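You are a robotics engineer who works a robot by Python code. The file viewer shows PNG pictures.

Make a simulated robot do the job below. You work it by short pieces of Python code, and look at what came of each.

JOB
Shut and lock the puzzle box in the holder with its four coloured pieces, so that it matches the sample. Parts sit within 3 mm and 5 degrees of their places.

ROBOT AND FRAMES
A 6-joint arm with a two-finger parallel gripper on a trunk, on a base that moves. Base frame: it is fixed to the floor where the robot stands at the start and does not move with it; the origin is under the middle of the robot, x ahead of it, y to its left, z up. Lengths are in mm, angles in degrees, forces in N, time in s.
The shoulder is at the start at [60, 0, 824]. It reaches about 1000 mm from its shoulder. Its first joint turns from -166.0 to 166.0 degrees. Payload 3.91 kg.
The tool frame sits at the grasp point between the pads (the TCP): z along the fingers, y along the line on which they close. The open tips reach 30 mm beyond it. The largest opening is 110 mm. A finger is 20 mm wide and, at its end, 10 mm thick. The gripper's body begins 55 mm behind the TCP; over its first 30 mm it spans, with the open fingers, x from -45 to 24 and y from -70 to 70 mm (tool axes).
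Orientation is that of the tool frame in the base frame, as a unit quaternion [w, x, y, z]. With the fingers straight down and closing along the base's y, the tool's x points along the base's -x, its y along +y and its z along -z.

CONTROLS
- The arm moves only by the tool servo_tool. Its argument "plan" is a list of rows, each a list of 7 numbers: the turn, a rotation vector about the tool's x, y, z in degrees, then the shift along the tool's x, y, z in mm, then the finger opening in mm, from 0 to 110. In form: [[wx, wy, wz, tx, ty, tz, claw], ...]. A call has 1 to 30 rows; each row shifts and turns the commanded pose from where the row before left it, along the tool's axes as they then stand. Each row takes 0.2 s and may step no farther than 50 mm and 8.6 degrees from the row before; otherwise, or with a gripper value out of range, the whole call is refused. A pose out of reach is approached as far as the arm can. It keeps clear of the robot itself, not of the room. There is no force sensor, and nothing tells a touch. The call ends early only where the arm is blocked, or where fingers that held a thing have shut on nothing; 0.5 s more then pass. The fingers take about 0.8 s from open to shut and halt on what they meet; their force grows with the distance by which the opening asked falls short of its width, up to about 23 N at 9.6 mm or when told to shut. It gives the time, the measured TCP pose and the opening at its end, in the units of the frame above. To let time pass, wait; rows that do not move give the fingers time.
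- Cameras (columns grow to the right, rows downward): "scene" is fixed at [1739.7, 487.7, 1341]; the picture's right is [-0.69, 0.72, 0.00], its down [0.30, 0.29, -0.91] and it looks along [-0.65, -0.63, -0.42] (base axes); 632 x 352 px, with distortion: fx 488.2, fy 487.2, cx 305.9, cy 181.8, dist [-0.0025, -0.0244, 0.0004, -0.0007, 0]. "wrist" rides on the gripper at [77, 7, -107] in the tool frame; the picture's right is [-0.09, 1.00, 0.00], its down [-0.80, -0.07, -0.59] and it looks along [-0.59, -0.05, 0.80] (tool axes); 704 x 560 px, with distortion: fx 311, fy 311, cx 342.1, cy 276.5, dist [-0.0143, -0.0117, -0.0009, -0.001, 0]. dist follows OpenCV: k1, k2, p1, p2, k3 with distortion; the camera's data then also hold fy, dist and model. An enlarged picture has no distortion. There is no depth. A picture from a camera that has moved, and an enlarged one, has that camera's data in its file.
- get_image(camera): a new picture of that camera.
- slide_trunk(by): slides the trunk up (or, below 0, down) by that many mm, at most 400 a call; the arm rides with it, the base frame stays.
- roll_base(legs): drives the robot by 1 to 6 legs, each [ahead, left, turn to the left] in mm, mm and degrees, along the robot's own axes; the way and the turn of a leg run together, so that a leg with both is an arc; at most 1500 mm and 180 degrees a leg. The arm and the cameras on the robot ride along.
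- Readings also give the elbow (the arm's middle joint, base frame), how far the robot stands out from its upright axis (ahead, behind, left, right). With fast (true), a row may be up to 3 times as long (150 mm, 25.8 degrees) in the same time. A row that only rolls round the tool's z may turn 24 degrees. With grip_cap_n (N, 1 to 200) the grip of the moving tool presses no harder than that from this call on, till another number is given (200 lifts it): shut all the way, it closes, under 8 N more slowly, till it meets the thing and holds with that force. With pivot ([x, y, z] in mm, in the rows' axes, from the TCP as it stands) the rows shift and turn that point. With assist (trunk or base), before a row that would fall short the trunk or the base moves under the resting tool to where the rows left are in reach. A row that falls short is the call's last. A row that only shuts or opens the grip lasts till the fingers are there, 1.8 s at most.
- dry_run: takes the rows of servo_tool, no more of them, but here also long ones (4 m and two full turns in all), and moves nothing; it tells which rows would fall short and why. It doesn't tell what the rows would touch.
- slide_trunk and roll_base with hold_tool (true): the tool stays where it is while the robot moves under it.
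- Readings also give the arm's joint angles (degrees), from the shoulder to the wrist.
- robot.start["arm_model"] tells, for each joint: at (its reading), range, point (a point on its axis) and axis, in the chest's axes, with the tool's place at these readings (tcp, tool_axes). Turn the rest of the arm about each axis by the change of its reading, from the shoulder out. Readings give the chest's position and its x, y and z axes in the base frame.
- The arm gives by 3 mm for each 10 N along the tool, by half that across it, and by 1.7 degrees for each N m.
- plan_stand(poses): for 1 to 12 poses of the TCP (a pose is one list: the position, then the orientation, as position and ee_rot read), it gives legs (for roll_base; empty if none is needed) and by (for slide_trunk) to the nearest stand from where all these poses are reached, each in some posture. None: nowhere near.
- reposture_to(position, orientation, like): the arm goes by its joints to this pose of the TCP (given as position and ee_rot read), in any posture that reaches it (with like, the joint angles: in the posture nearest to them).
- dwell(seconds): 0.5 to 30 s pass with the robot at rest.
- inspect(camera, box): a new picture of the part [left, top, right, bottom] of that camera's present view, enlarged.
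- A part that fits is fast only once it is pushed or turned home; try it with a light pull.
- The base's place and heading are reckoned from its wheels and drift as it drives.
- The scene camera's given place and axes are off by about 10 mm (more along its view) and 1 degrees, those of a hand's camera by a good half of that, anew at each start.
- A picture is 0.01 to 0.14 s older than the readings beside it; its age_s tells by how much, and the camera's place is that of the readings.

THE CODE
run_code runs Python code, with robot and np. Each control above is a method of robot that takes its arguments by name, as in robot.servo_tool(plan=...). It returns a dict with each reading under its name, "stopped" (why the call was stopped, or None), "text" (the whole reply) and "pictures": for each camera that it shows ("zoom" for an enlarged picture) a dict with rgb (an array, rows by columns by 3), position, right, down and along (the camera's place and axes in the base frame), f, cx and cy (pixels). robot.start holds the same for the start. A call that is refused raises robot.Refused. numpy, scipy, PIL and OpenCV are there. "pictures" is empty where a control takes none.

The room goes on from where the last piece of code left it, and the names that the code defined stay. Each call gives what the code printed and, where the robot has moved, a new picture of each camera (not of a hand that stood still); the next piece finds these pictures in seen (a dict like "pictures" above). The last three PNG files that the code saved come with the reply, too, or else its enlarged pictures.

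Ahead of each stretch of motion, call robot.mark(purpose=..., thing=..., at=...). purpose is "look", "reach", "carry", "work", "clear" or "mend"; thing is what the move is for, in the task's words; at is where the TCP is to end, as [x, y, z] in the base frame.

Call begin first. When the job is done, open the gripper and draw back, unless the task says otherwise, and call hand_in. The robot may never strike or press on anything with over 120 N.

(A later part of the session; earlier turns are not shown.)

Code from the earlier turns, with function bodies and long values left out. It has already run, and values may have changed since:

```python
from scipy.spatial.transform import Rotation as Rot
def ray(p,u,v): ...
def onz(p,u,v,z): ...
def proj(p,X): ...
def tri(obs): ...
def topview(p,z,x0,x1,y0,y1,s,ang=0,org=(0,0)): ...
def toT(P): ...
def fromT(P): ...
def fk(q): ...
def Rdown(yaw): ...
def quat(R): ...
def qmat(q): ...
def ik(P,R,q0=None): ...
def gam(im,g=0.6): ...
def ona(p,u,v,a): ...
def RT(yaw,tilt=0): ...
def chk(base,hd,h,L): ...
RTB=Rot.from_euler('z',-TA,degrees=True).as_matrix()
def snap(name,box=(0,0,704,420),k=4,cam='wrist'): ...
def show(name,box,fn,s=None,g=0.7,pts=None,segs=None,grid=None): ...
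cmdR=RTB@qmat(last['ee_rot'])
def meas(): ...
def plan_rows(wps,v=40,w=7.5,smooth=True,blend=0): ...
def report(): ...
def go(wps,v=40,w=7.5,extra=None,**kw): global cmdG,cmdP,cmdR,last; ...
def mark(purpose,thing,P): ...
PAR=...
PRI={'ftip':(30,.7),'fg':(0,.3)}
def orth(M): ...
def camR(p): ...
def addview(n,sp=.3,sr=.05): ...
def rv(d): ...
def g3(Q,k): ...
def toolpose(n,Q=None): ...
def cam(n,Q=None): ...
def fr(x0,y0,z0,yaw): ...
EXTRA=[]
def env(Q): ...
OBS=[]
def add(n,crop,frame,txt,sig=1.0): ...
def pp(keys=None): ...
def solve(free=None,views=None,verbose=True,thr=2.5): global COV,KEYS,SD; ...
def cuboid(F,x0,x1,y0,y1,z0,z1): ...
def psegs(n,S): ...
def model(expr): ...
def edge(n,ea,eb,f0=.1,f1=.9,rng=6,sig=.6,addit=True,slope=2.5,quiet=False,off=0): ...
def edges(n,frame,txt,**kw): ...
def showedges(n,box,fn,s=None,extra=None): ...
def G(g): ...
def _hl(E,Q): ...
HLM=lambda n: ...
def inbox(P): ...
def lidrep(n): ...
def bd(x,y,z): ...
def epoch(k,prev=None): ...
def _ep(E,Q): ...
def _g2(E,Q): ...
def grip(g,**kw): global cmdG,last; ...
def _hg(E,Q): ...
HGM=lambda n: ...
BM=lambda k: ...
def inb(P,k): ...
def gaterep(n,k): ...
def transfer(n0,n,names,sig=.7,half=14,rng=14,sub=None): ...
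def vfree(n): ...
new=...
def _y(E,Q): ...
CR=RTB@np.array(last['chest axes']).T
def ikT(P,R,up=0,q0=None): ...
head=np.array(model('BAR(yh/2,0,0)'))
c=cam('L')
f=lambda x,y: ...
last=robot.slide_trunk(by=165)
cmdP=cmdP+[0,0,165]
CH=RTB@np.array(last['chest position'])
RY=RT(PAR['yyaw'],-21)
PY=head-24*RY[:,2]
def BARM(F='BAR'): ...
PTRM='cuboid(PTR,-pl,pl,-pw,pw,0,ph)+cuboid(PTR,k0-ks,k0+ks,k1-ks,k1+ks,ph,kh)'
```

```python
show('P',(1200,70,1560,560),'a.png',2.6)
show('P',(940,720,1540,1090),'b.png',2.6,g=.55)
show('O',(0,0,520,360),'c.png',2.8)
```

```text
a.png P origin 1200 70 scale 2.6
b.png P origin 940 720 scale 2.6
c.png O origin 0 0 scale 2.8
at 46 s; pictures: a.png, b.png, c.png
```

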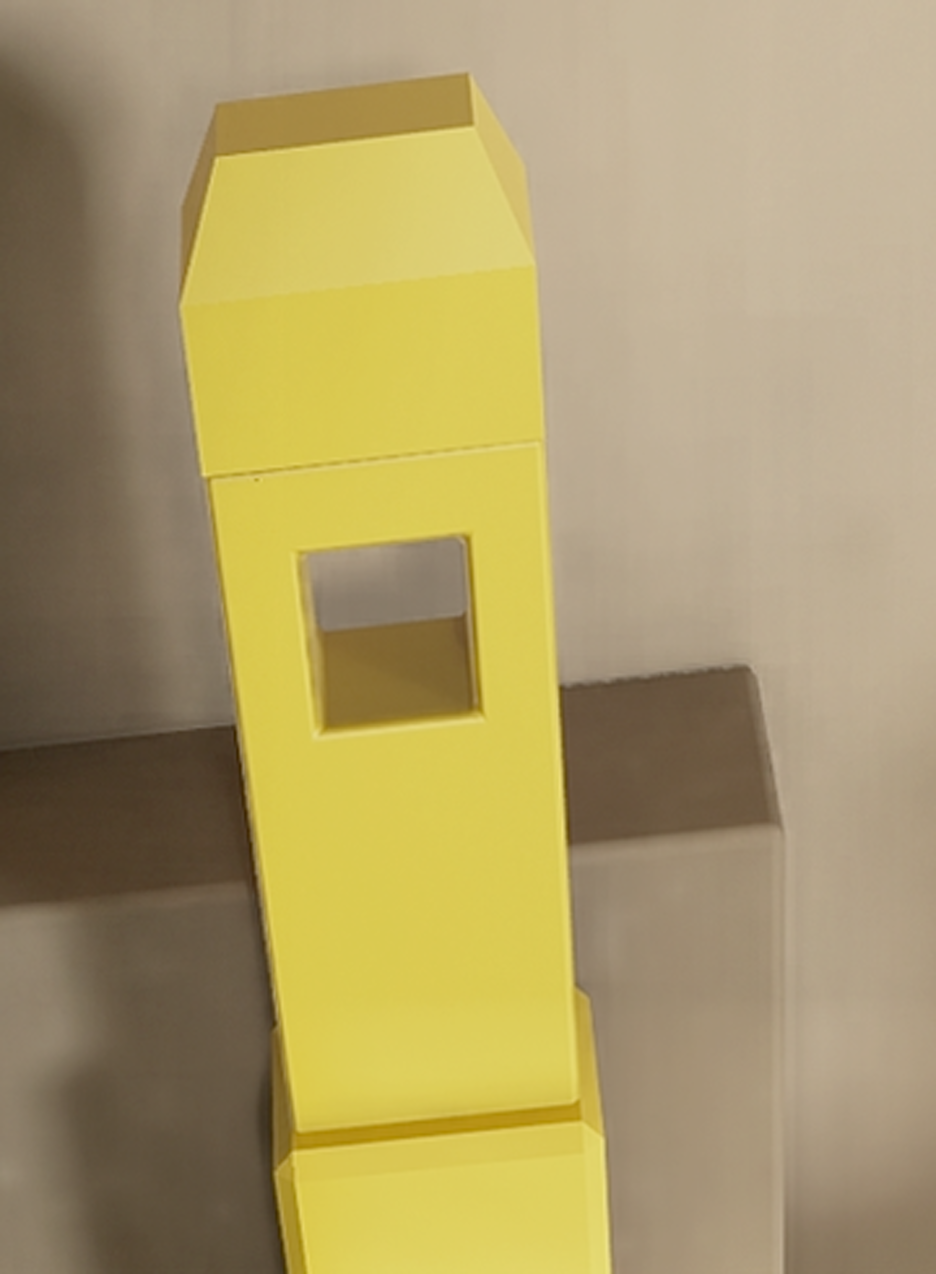

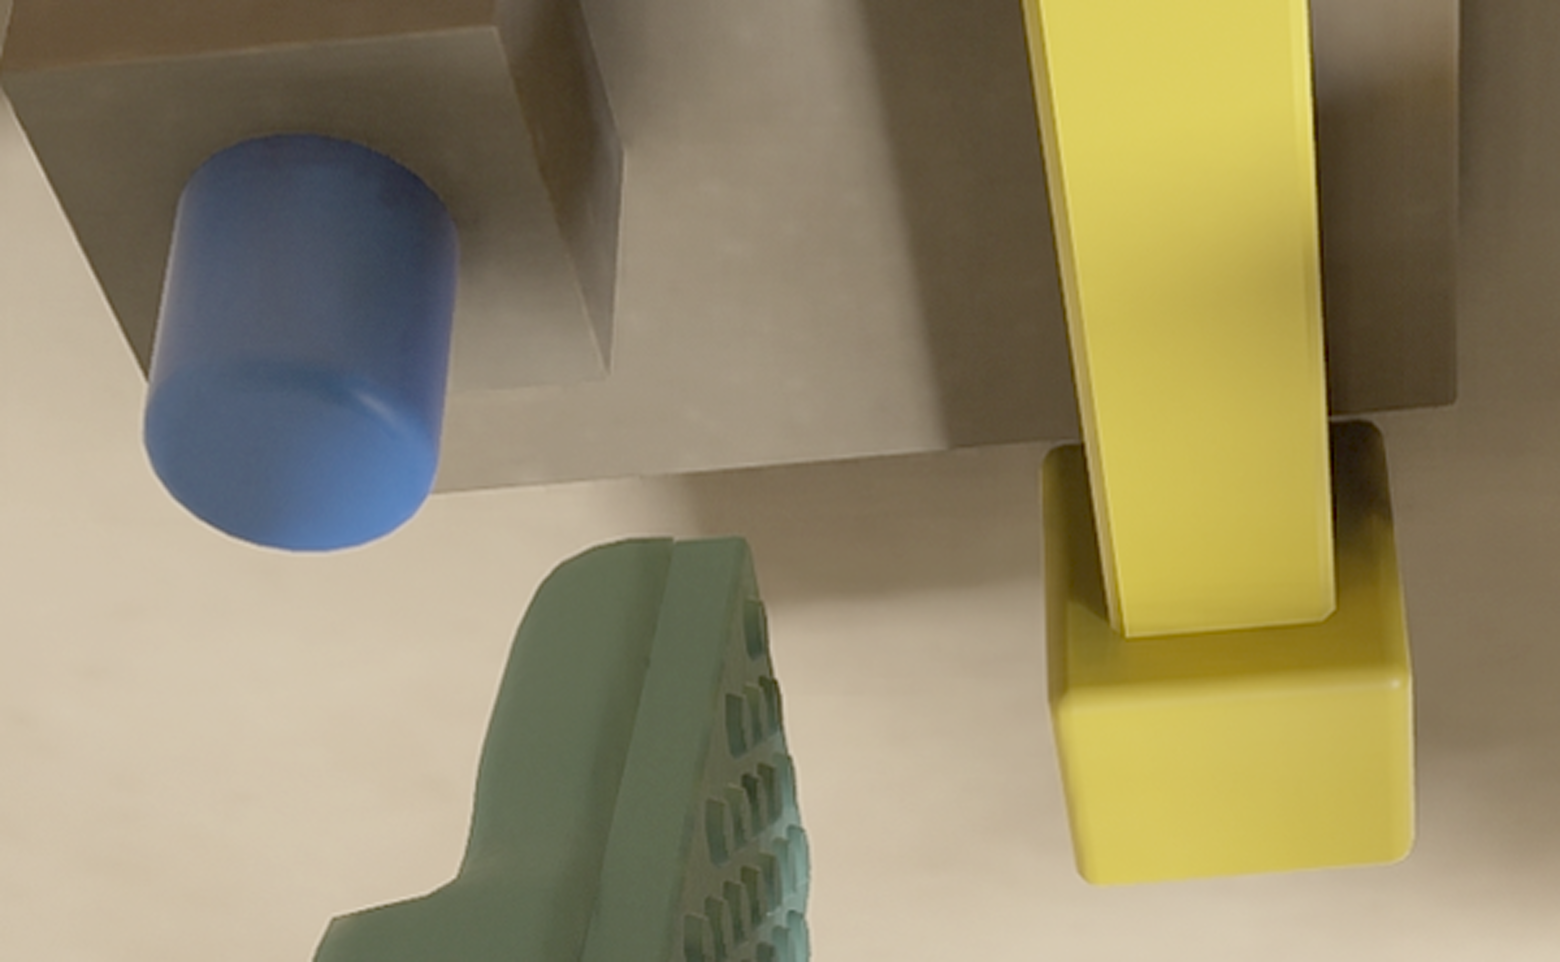

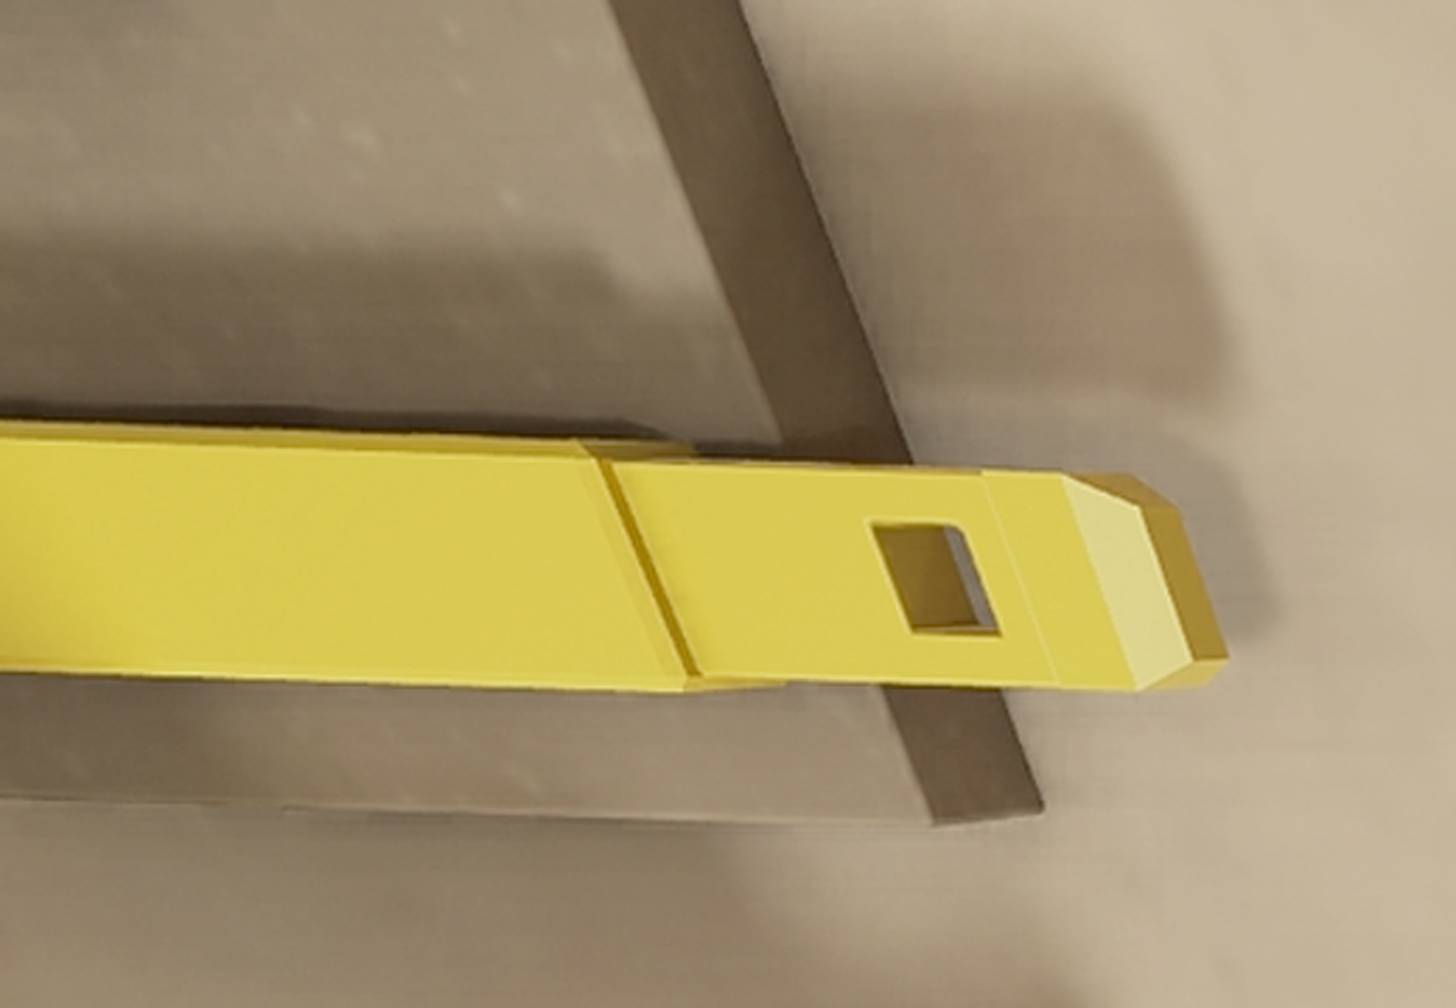

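```python
OBS[:]=[o for o in OBS if not o[1].startswith('BAR(-y1')]
PAR['yc']=1.2
add('P',(1200,70,2.6),'BAR','''-y4,-w4,-h4:217,103;-y4,w4,-h4:470,72;-y4,-w4,h4:216,157;-y4,w4,h4:474,127;-y3,-w2,h2:180,307;-y3,w2,h2:536,265;-y3,-w2,-h2:182,209;-y3,w2,-h2:524,167
-y5-q,-q,h2:297,550;-y5-q,q,h2:472,533;-y5+q,q,h2:485,716;-y5+q,-q,h2:315,735;-y1,-w1+yc,h1-yc:292,1151;-y1,w1-yc,h1-yc:582,1122;-y1+yc,-w1,h1-yc:275,1172;-y1+yc,w1,h1-yc:606,1138;-y1+yc,-w1+yc,h1:296,1180;-y1+yc,w1-yc,h1:584,1152''',.7)
add('P',(1200,70,2.6),'PTR','-pl,pw,0:752,664;-pl,pw,ph:783,826',1.5)
add('P',(940,720,2.6),'BAR','0,-w1+yc,h1:1127,638;0,w1-yc,h1:1323,622;0,w1,h1-yc:1336,610',.8)
add('P',(940,720,2.6),'BAR','yh,-wh,hh:1080,886;yh,wh,hh:1415,860;0,-wh,-hh:1040,449;0,wh,-hh:1383,417',2.5)
add('P',(940,720,2.6),'PTR','k0-ks,k1+ks,kh:496,27;k0+ks,k1+ks,kh:609,377;k0+ks,k1+ks,ph:625,152;pl,pw,ph:1456,404',1)
add('P',(700,0,.9),'PTR','-pl,-pw,ph:154,411;-pl,-pw,0:173,353;k0-ks,k1-ks,kh:213,670',2)
add('O',(0,0,2.8),'BAR','-y3,-w2,h2:1060,474;-y3,w2,h2:1137,692;-y4,-w4,h4:1137,506;-y4,w4,h4:1191,660;-y4,w4,-h4:1229,658;-y4,-w4,-h4:1177,506;-y3,-w2,-h2:1132,473;-y1,-w1+yc,h1-yc:597,458;-y1,w1-yc,h1-yc:689,676',.8)
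add('O',(0,0,2.8),'PTR','-pl,pw,ph:933,827;-pl,pw,0:1046,812',1.5)
solve(free=list(new)+['yc']+vfree('O')+vfree('P'),views=['S2','A','L','S','O','P'],thr=3);pp(' '.join(new)+' yc P_p0 P_p1 P_p2 P_r0 P_r1 P_r2')
head=np.array(model('BAR(yh/2,0,0)'));print(head,toolpose('P')[0]-cmdP,np.degrees(Rot.from_matrix(toolpose('P')[1]@cmdR.T).as_rotvec()))
```

```text
A rms 0.83; L rms 0.76; O rms 0.44; P rms 0.67; S rms 0.8; S2 rms 0.64; cost 108.3
   L BOXI(kx0,-W,kz1) [3.37 0.59]
   S BOX(hx1,W,hz0) [-0.18  3.52]
ya=1066.35±0.32, yb=-904.70±0.12, yz=802.35±0.08, yyaw=-7.78±0.06, y1=89.96±0.22, w1=8.01±0.05, h1=6.66±0.29, w2=7.01±0.03, h2=4.45±0.06, y3=124.91±0.33, y4=128.95±0.33, w4=5.01±0.03, h4=2.54±0.06, y5=112.00±0.33, q=3.66±0.03, yh=22.67±0.42, wh=12.64±0.16, hh=12.41±0.20, px=1012.81±0.10, py=-920.58±0.08, pyaw=-7.70±0.08, pl=44.91±0.09, pw=40.74±0.08, ph=15.67±0.10, k0=-0.04±0.13, k1=-27.12±0.11, ks=13.88±0.06, kh=35.40±0.13, sx=1071.41±0.25, sy=-813.72±0.13, sh=49.73±0.20, syaw=88.51±0.10, pdx=976.81±0.27, pdy=-819.11±0.23, yc=0.99±0.04, P_p0=0.04±0.14, P_p1=-0.23±0.16, P_p2=-0.74±0.25, P_r0=-0.07±0.11, P_r1=-0.10±0.11, P_r2=-0.13±0.06
[1077.58 -906.23  802.35] [0.38 0.23 0.02] [ 0.01 -0.16  0.07]
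at 46 s; pictures: none, as the robot has not moved
```

```python
RY=RT(PAR['yyaw'],-21);PY=head-24*RY[:,2]
go([(PY+[-14,2,32],RY,None),(PY+[0,-.2,0],None,None)],v=[22,12])
snap('Q',(160,0,520,370));addview('Q',1.2,.15)
show('Q',(700,0,2000,1300),'a.png',.9,segs=psegs('Q',model(BARM()+'+'+PTRM)))
```

```text
t 47.7 meas [1067.51 -905.81  824.7 ] meas-cmd [-1.55 -0.54 -0.06] rot err [ 0.26 -0.08 -0.12] gap 41.0 q [20.9, 82.1, 0.0, 10.8, 10.5, 68.6, -30.5] chest z 990.0  
a.png Q origin 700 0 scale 0.9
at 48 s; pictures: scene, wrist, a.png
```

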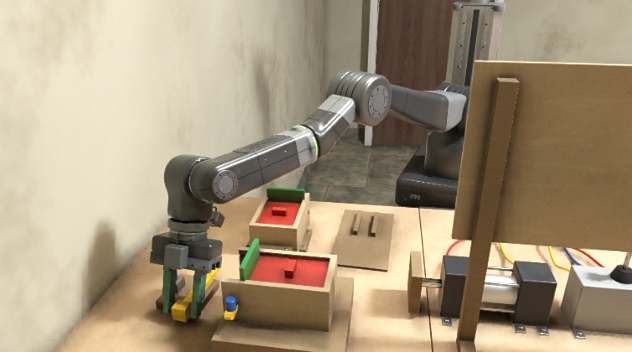

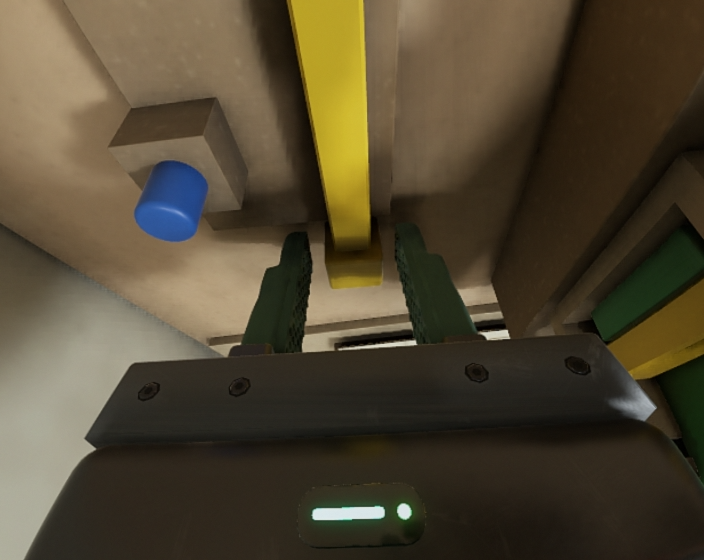

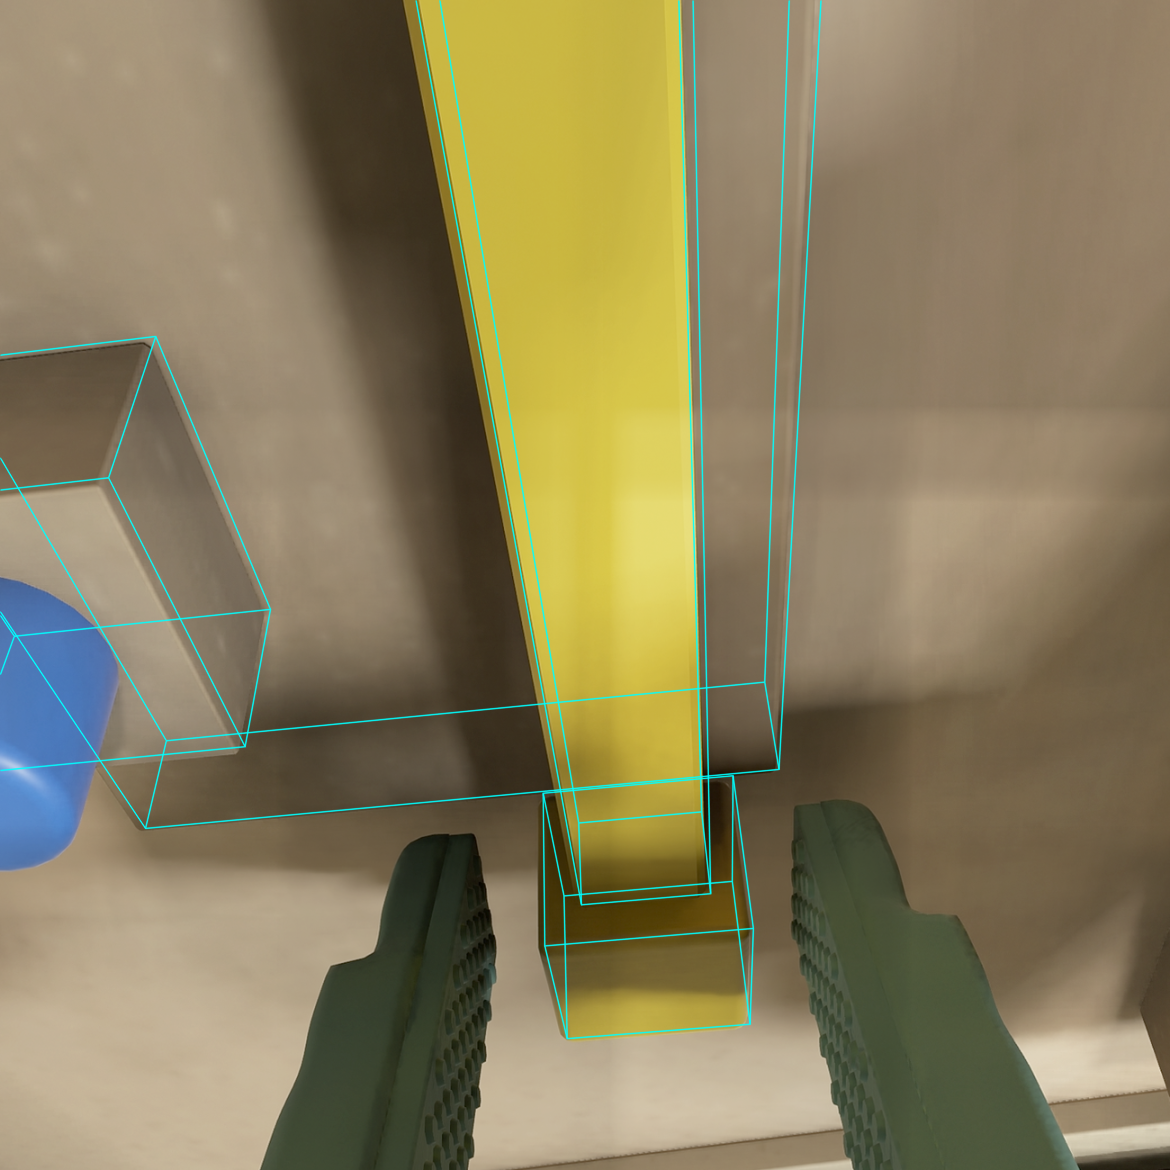

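```python
grip(0)
snap('R',(60,0,520,370));addview('R',1.2,.15)
snap('SR',(140,240,245,335),k=6,cam='scene')
nr=dict(ra0=-95,ra1=-5,rb1=-18,rb2=18,rw=5,rh=17);PAR.update(nr)
add('SI',(1990,1200,3),'TRAY','ra1,rb2-rw,rh:709,586;ra1,rb2+rw,rh:789,591;ra0,rb2-rw,rh:782,211;ra0,rb2+rw,rh:855,215;ra1,rb1-rw,rh:385,551;ra1,rb1-rw,tt:384,629;ra0,rb1-rw,rh:481,183')
add('E',(1950,700,1.6),'TRAY','ra0,rb1-rw,rh:716,291;ra0,rb1+rw,rh:807,287;ra1,rb1-rw,rh:377,974;ra1,rb1-rw,tt:332,912;ra1,rb2-rw,rh:686,965;ra1,rb2-rw,tt:631,903',1.3)
solve(free=list(nr),views=['SI','E']);pp(' '.join(nr)+' lz lt zt hz0 hz1 kz0 kz1 hx0 hx1 kx0 kx1')
for e in ['ra0,rb1-rw,rh','ra1,rb1-rw,rh','ra0,rb2+rw,rh','ra1,rb2+rw,rh']: print(inb(model(f'TRAY({e})'),'I'))
show('R',(400,0,1800,1300),'a.png',1,g=.55)
show('SR',(910,1560,1460,1960),'b.png',3,segs=psegs('SR',model(BARM())))
```

```text
t 48.4 meas [1066.76 -904.43  824.6 ] meas-cmd [-2.29  0.84 -0.16] rot err [ 0.09 -0.01 -0.38] gap 24.9 q [20.9, 82.1, 0.0, 10.6, 10.6, 68.8, -30.5] chest z 990.0  
E rms 0.61; SI rms 0.55; cost 14.7
ra0=-99.64±0.15, ra1=0.08±0.17, rb1=-19.85±0.14, rb2=20.25±0.16, rw=4.60±0.10, rh=17.46±0.12, lz=803.10±0.00, lt=6.29±0.00, zt=779.52±0.00, hz0=22.29±0.00, hz1=37.57±0.00, kz0=25.26±0.00, kz1=34.66±0.00, hx0=8.33±0.00, hx1=25.17±0.00, kx0=9.40±0.00, kx1=24.35±0.00
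[-40.89 162.93  17.46]
[ 58.67 157.37  17.46]
[-38.14 212.16  17.46]
[ 61.42 206.59  17.46]
a.png R origin 400 0 scale 1
b.png SR origin 910 1560 scale 3
at 48 s; pictures: scene, wrist, a.png, b.png
```

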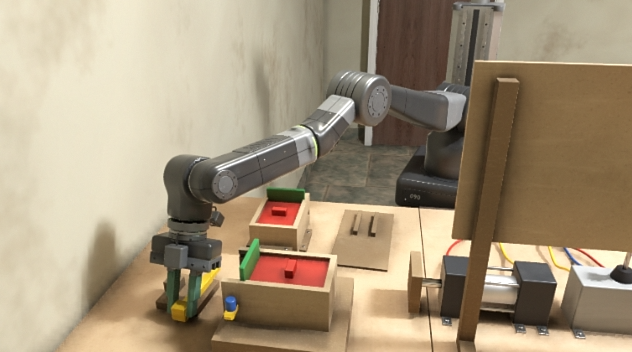

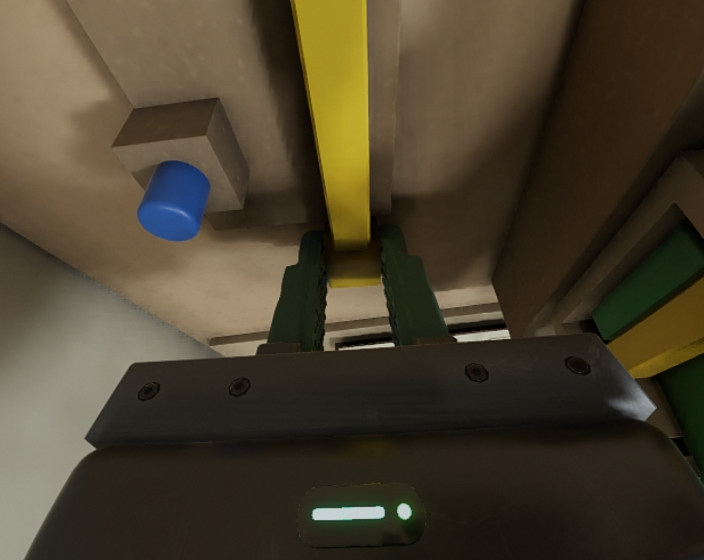

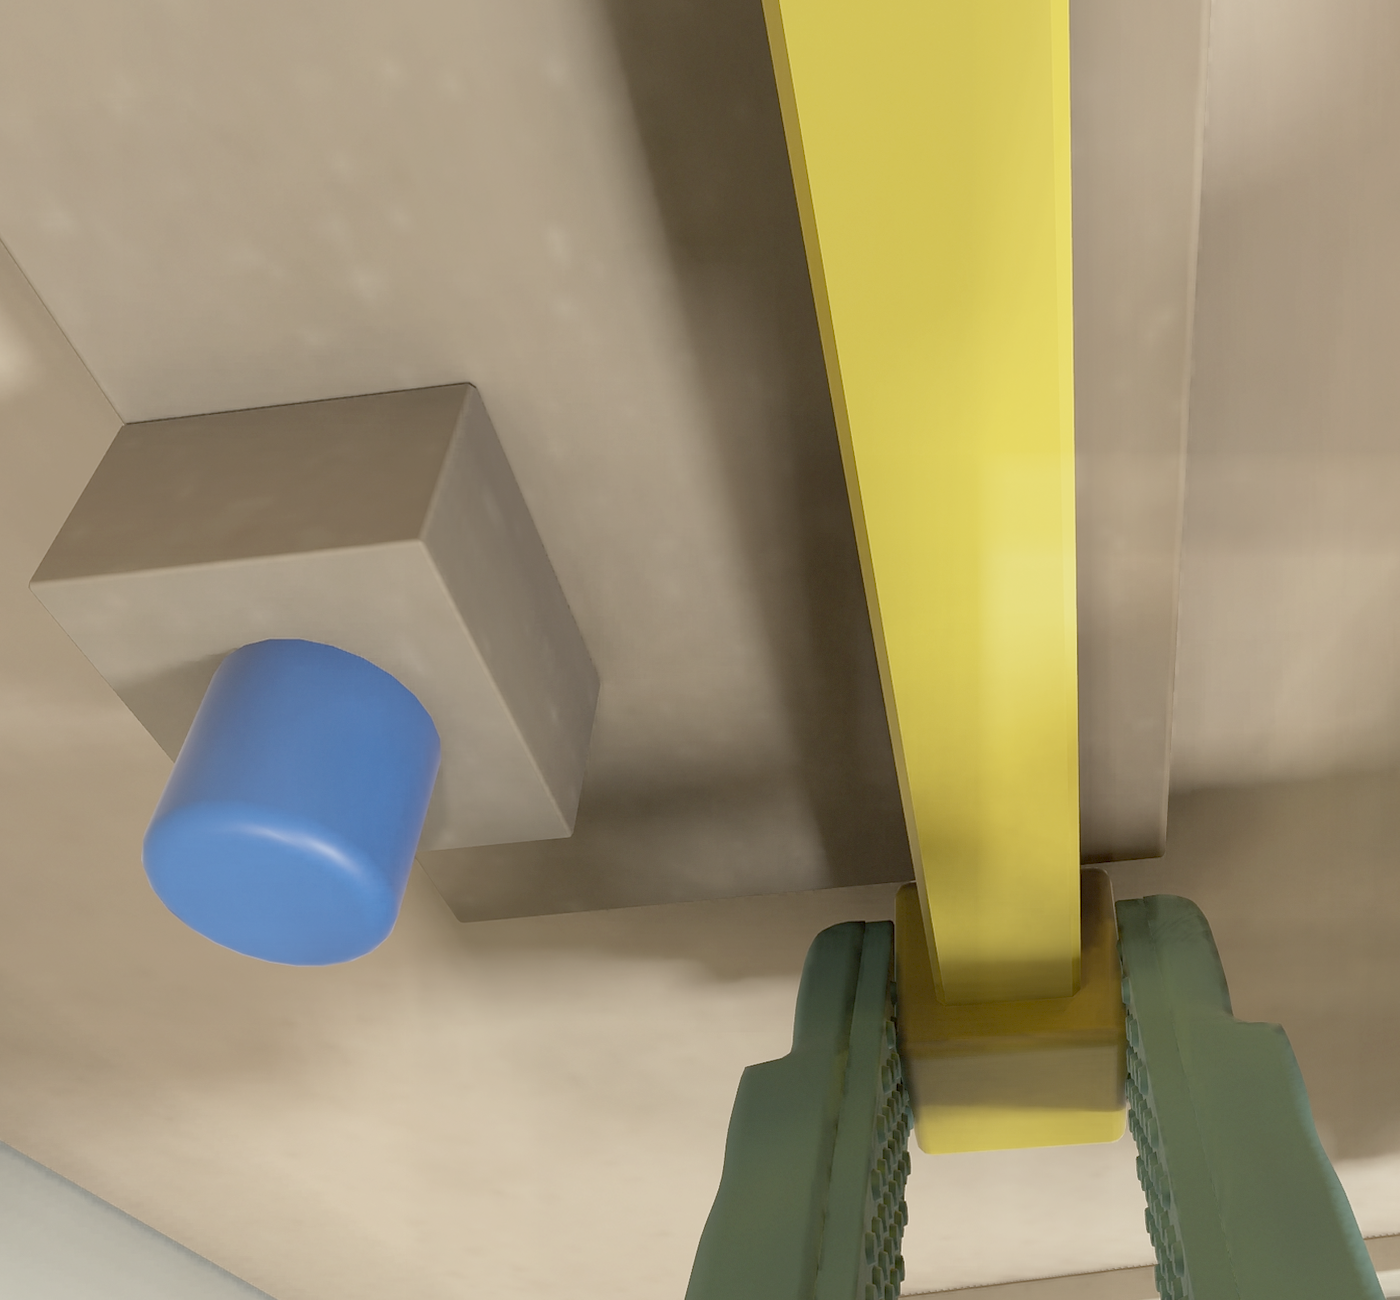

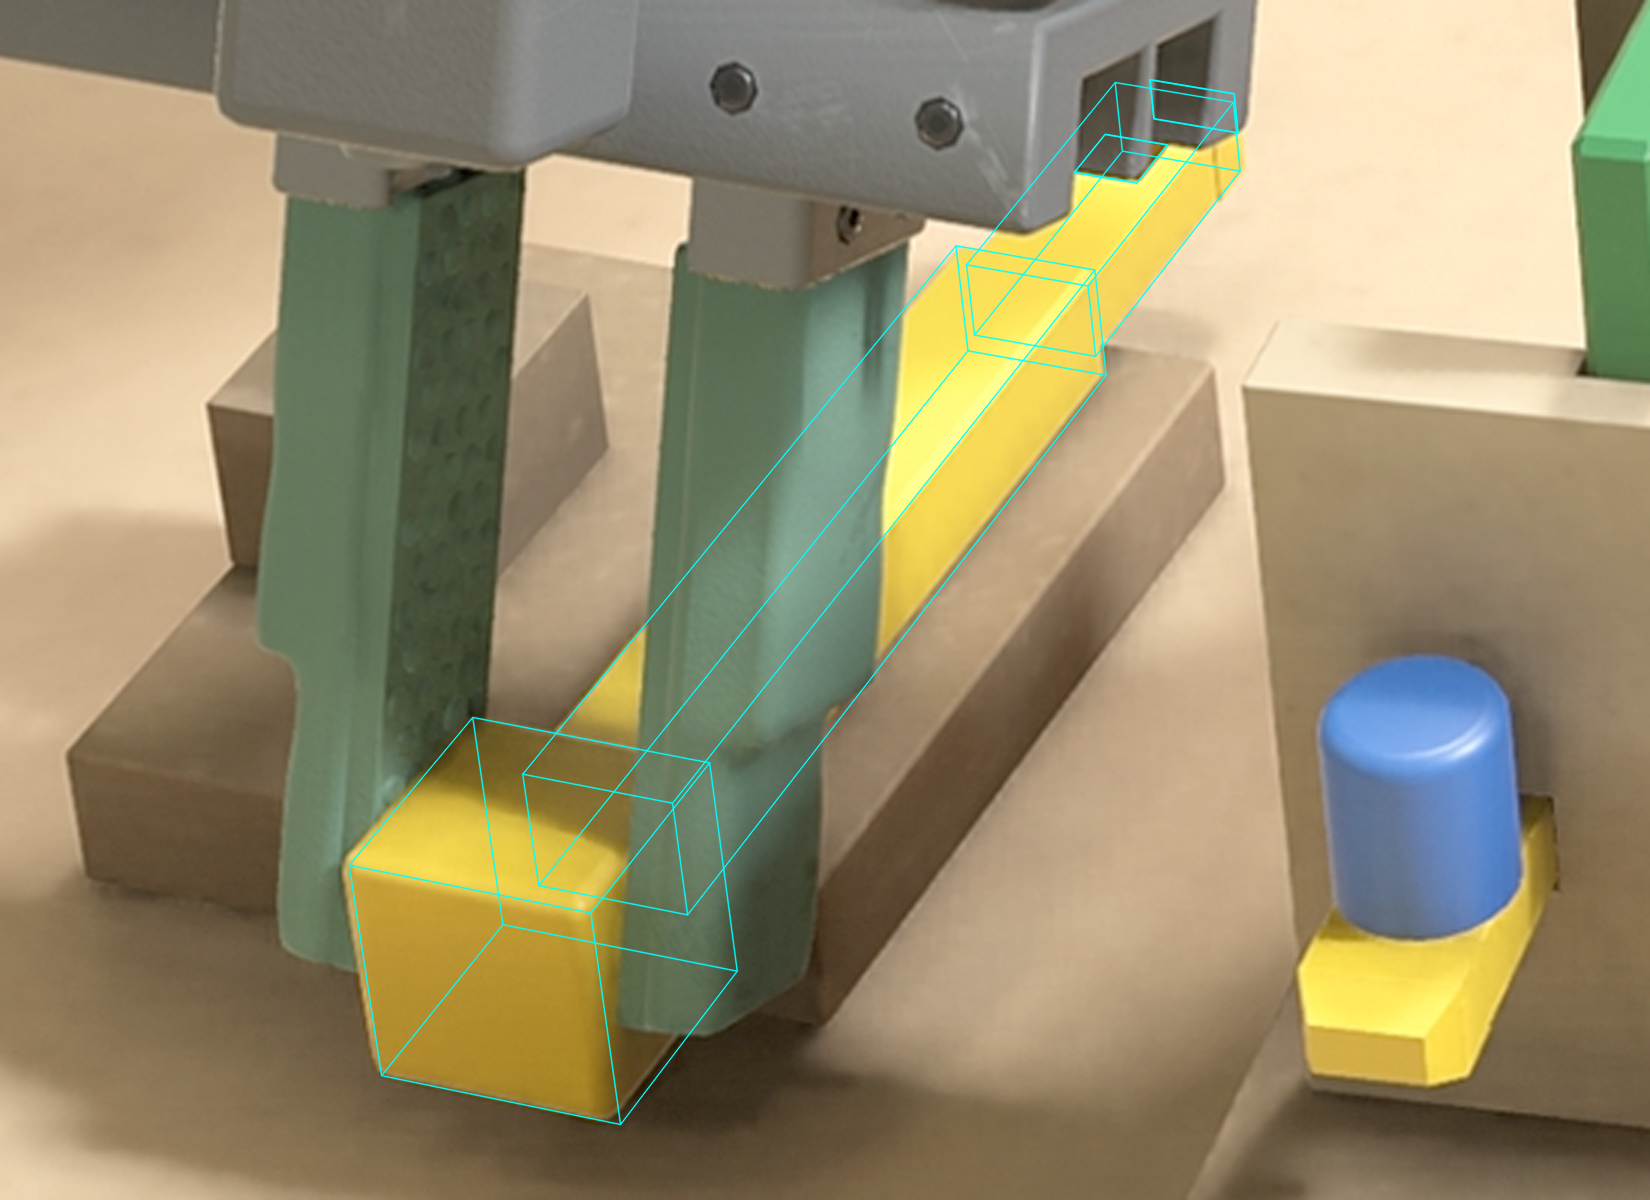

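```python
add('R',(400,0,1),'PTR','k0-ks,k1+ks,kh:423,540;k0-ks,k1-ks,kh:28,583;k0+ks,k1+ks,kh:571,837;k0+ks,k1+ks,ph:601,680;k0-ks,k1+ks,ph:472,381;k0-ks,k1-ks,ph:125,423;pl,pw,ph:1166,857;pl,-pw,ph:461,923',1.3)
solve(free=vfree('R'),views=['R']);pp(' '.join(vfree('R')))
PR,RR=toolpose('R');RH0=RY.T@rv([0,0,PAR['yyaw']])
o=RR.T@(np.array(model('BAR(0,0,0)'))-PR);w_=np.degrees(Rot.from_matrix(RR.T@rv([0,0,PAR['yyaw']])@RH0.T).as_rotvec());print(o,w_)
for i in range(3):
    PAR[f'b{i}']=o[i];PAR[f'br{i}']=w_[i];PRI[f'b{i}']=(o[i],.5);PRI[f'br{i}']=(w_[i],.5)
def _hb(E,Q):
    Rh=rv(g3(Q,'br'))@RH0;o=g3(Q,'b')
    E['HB']=lambda n,x,y,z:E['TOOL'](n,*(o+Rh@(x,y,z)))
EXTRA.append(_hb)
HBK='b0 b1 b2 br0 br1 br2'.split()
BED='0,-w1,h1-yc|-y1,-w1,h1-yc|.25,.55;0,-w1,h1-yc|-y1,-w1,h1-yc|.6,.85;0,w1,h1-yc|-y1,w1,h1-yc|.25,.55;0,w1,h1-yc|-y1,w1,h1-yc|.6,.85'
edges('R',"HB('R',",BED,rng=7)
add('R',(400,0,1),"HB('R',",'0,-w1+yc,h1:946,1005;0,w1-yc,h1:1072,994',1.5)
solve(free=HBK,views=['R']);pp(' '.join(HBK))
def tool_for_bar(X,xb,yaw,pitch=0):
    """tool pose that puts the bar's axis point xb at X; pitch>0 raises the head"""
    Rb=rv([0,0,yaw])@rv([0,-pitch,0]);Rh=rv(g3(PAR,'br'))@RH0;Rt=Rb@Rh.T
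    return np.array(X,float)-Rb@[xb,0,0]-Rt@g3(PAR,'b'),Rt
yw=PAR['byaw']+PAR['eIw']+90
HX=(PAR['hx0']+PAR['hx1']+PAR['kx0']+PAR['kx1'])/4;HZ=29.9
tip=np.array(model(f'BOXI({HX},W+12,{HZ}+1)'))
WP=[(*tool_for_bar(X,11.3,y,p),None) for X,y,p in [((1070,-903,828),-7.8,0),((985,-890,900),3,0),((850,-745,912),50,1),((735,-605,895),85,2),((717,-585,850),yw,2)]]+[(*tool_for_bar(tip,-PAR['y4'],yw,2),None)]
rows,_=plan_rows(WP,v=[15,40,42,42,30,16],w=8.2);print(len(rows),robot.dry_run(plan=rows)['text'],WP[-1][0],ikT(*WP[-1][:2],q0=[20,50,0,80,0,60,-120]))
```

```text
R rms 1.36; cost 8.9
R_p0=0.24±0.09, R_p1=-1.21±0.12, R_p2=0.02±0.15, R_r0=-0.07±0.11, R_r1=-0.13±0.10, R_r2=-0.05±0.08
[ 8.77  0.83 20.48] [-0.04  0.19 -0.2 ]
R HB('R',0,-w1,h1-yc)-HB('R',-y1,-w1,h1-yc) len 241 strength 39.8 off -7.25,-5.25
R HB('R',0,-w1,h1-yc)-HB('R',-y1,-w1,h1-yc) len 336 strength 39.2 off -5.25,-2.75
R HB('R',0,w1,h1-yc)-HB('R',-y1,w1,h1-yc) len 243 strength 68.4 off -6.00,-4.00
R HB('R',0,w1,h1-yc)-HB('R',-y1,w1,h1-yc) len 340 strength 60.4 off -3.50,-0.50
R rms 1.06; cost 12.2
b0=9.35±0.23, b1=-0.01±0.06, b2=20.16±0.34, br0=0.20±0.43, br1=0.67±0.26, br2=0.32±0.17
20 every row is in reach [ 715.73 -599.5   837.14] (array([  20.35,   41.07,   -0.  ,   97.7 ,   22.67,   57.61, -140.39]), 0.0)
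at 48 s; pictures: scene, wrist
```

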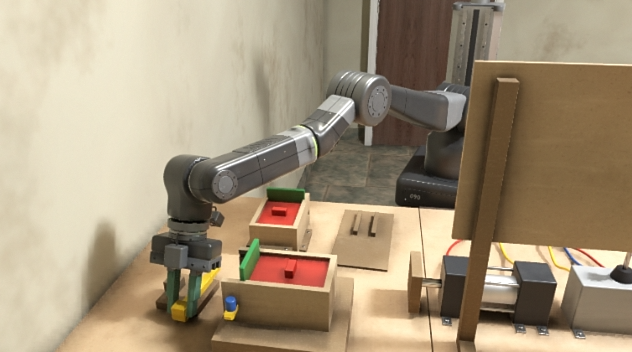

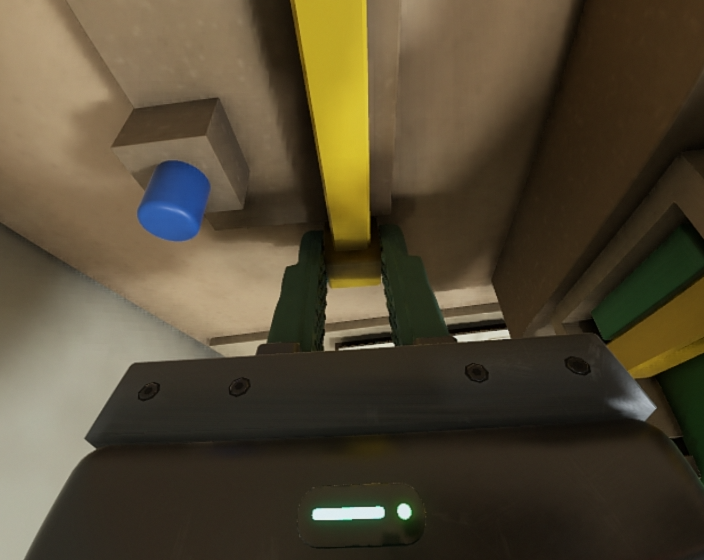

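```python
PAR['br1']=.3
WP=[(*tool_for_bar(X,11.3,y,p),None) for X,y,p in [((1070,-903,828),-7.8,0),((985,-890,902),3,0),((850,-745,918),50,1),((735,-603,905),85,2),((717,-585,855),yw,2)]]+[(*tool_for_bar(tip,-PAR['y4'],yw,2),None)]
mark('carry','yellow bar',WP[-1][0])
go(WP,v=[14,38,42,42,30,15],w=8.2)
snap('T',(0,0,704,370));addview('T',1.,.15)
snap('ST',(240,185,410,275),k=6,cam='scene')
HBM=lambda n:BARM(f"(lambda x,y,z:HB('{n}',x,y,z))")
TRM='cuboid(TRAY,-tl,tl,-tw,tw,0,tt)+cuboid(TRAY,ra0,ra1,rb1-rw,rb1+rw,tt,rh)+cuboid(TRAY,ra0,ra1,rb2-rw,rb2+rw,tt,rh)'
show('T',(0,0,2480,1480),'a.png',.6,segs=psegs('T',model(HBM('T')+'+'+TRM)))
show('ST',(1800,1200,2360,1480),'b.png',2.8,segs=psegs('ST',model(HBM('T')+'+cuboid(BOXI,hx0,hx1,W,W,hz0,hz1)')))
show('ST',(1800,1200,2360,1480),'c.png',2.8)
```

```text
t 53.0 meas [ 714.56 -598.12  838.6 ] meas-cmd [-1.18  1.23  1.46] rot err [ 0.09  0.11 -0.19] gap 24.9 q [20.3, 40.6, 0.0, 98.3, 22.7, 57.2, -140.3] chest z 989.5  
a.png T origin 0 0 scale 0.6
b.png ST origin 1800 1200 scale 2.8
c.png ST origin 1800 1200 scale 2.8
at 53 s; pictures: scene, wrist, a.png, b.png, c.png
```

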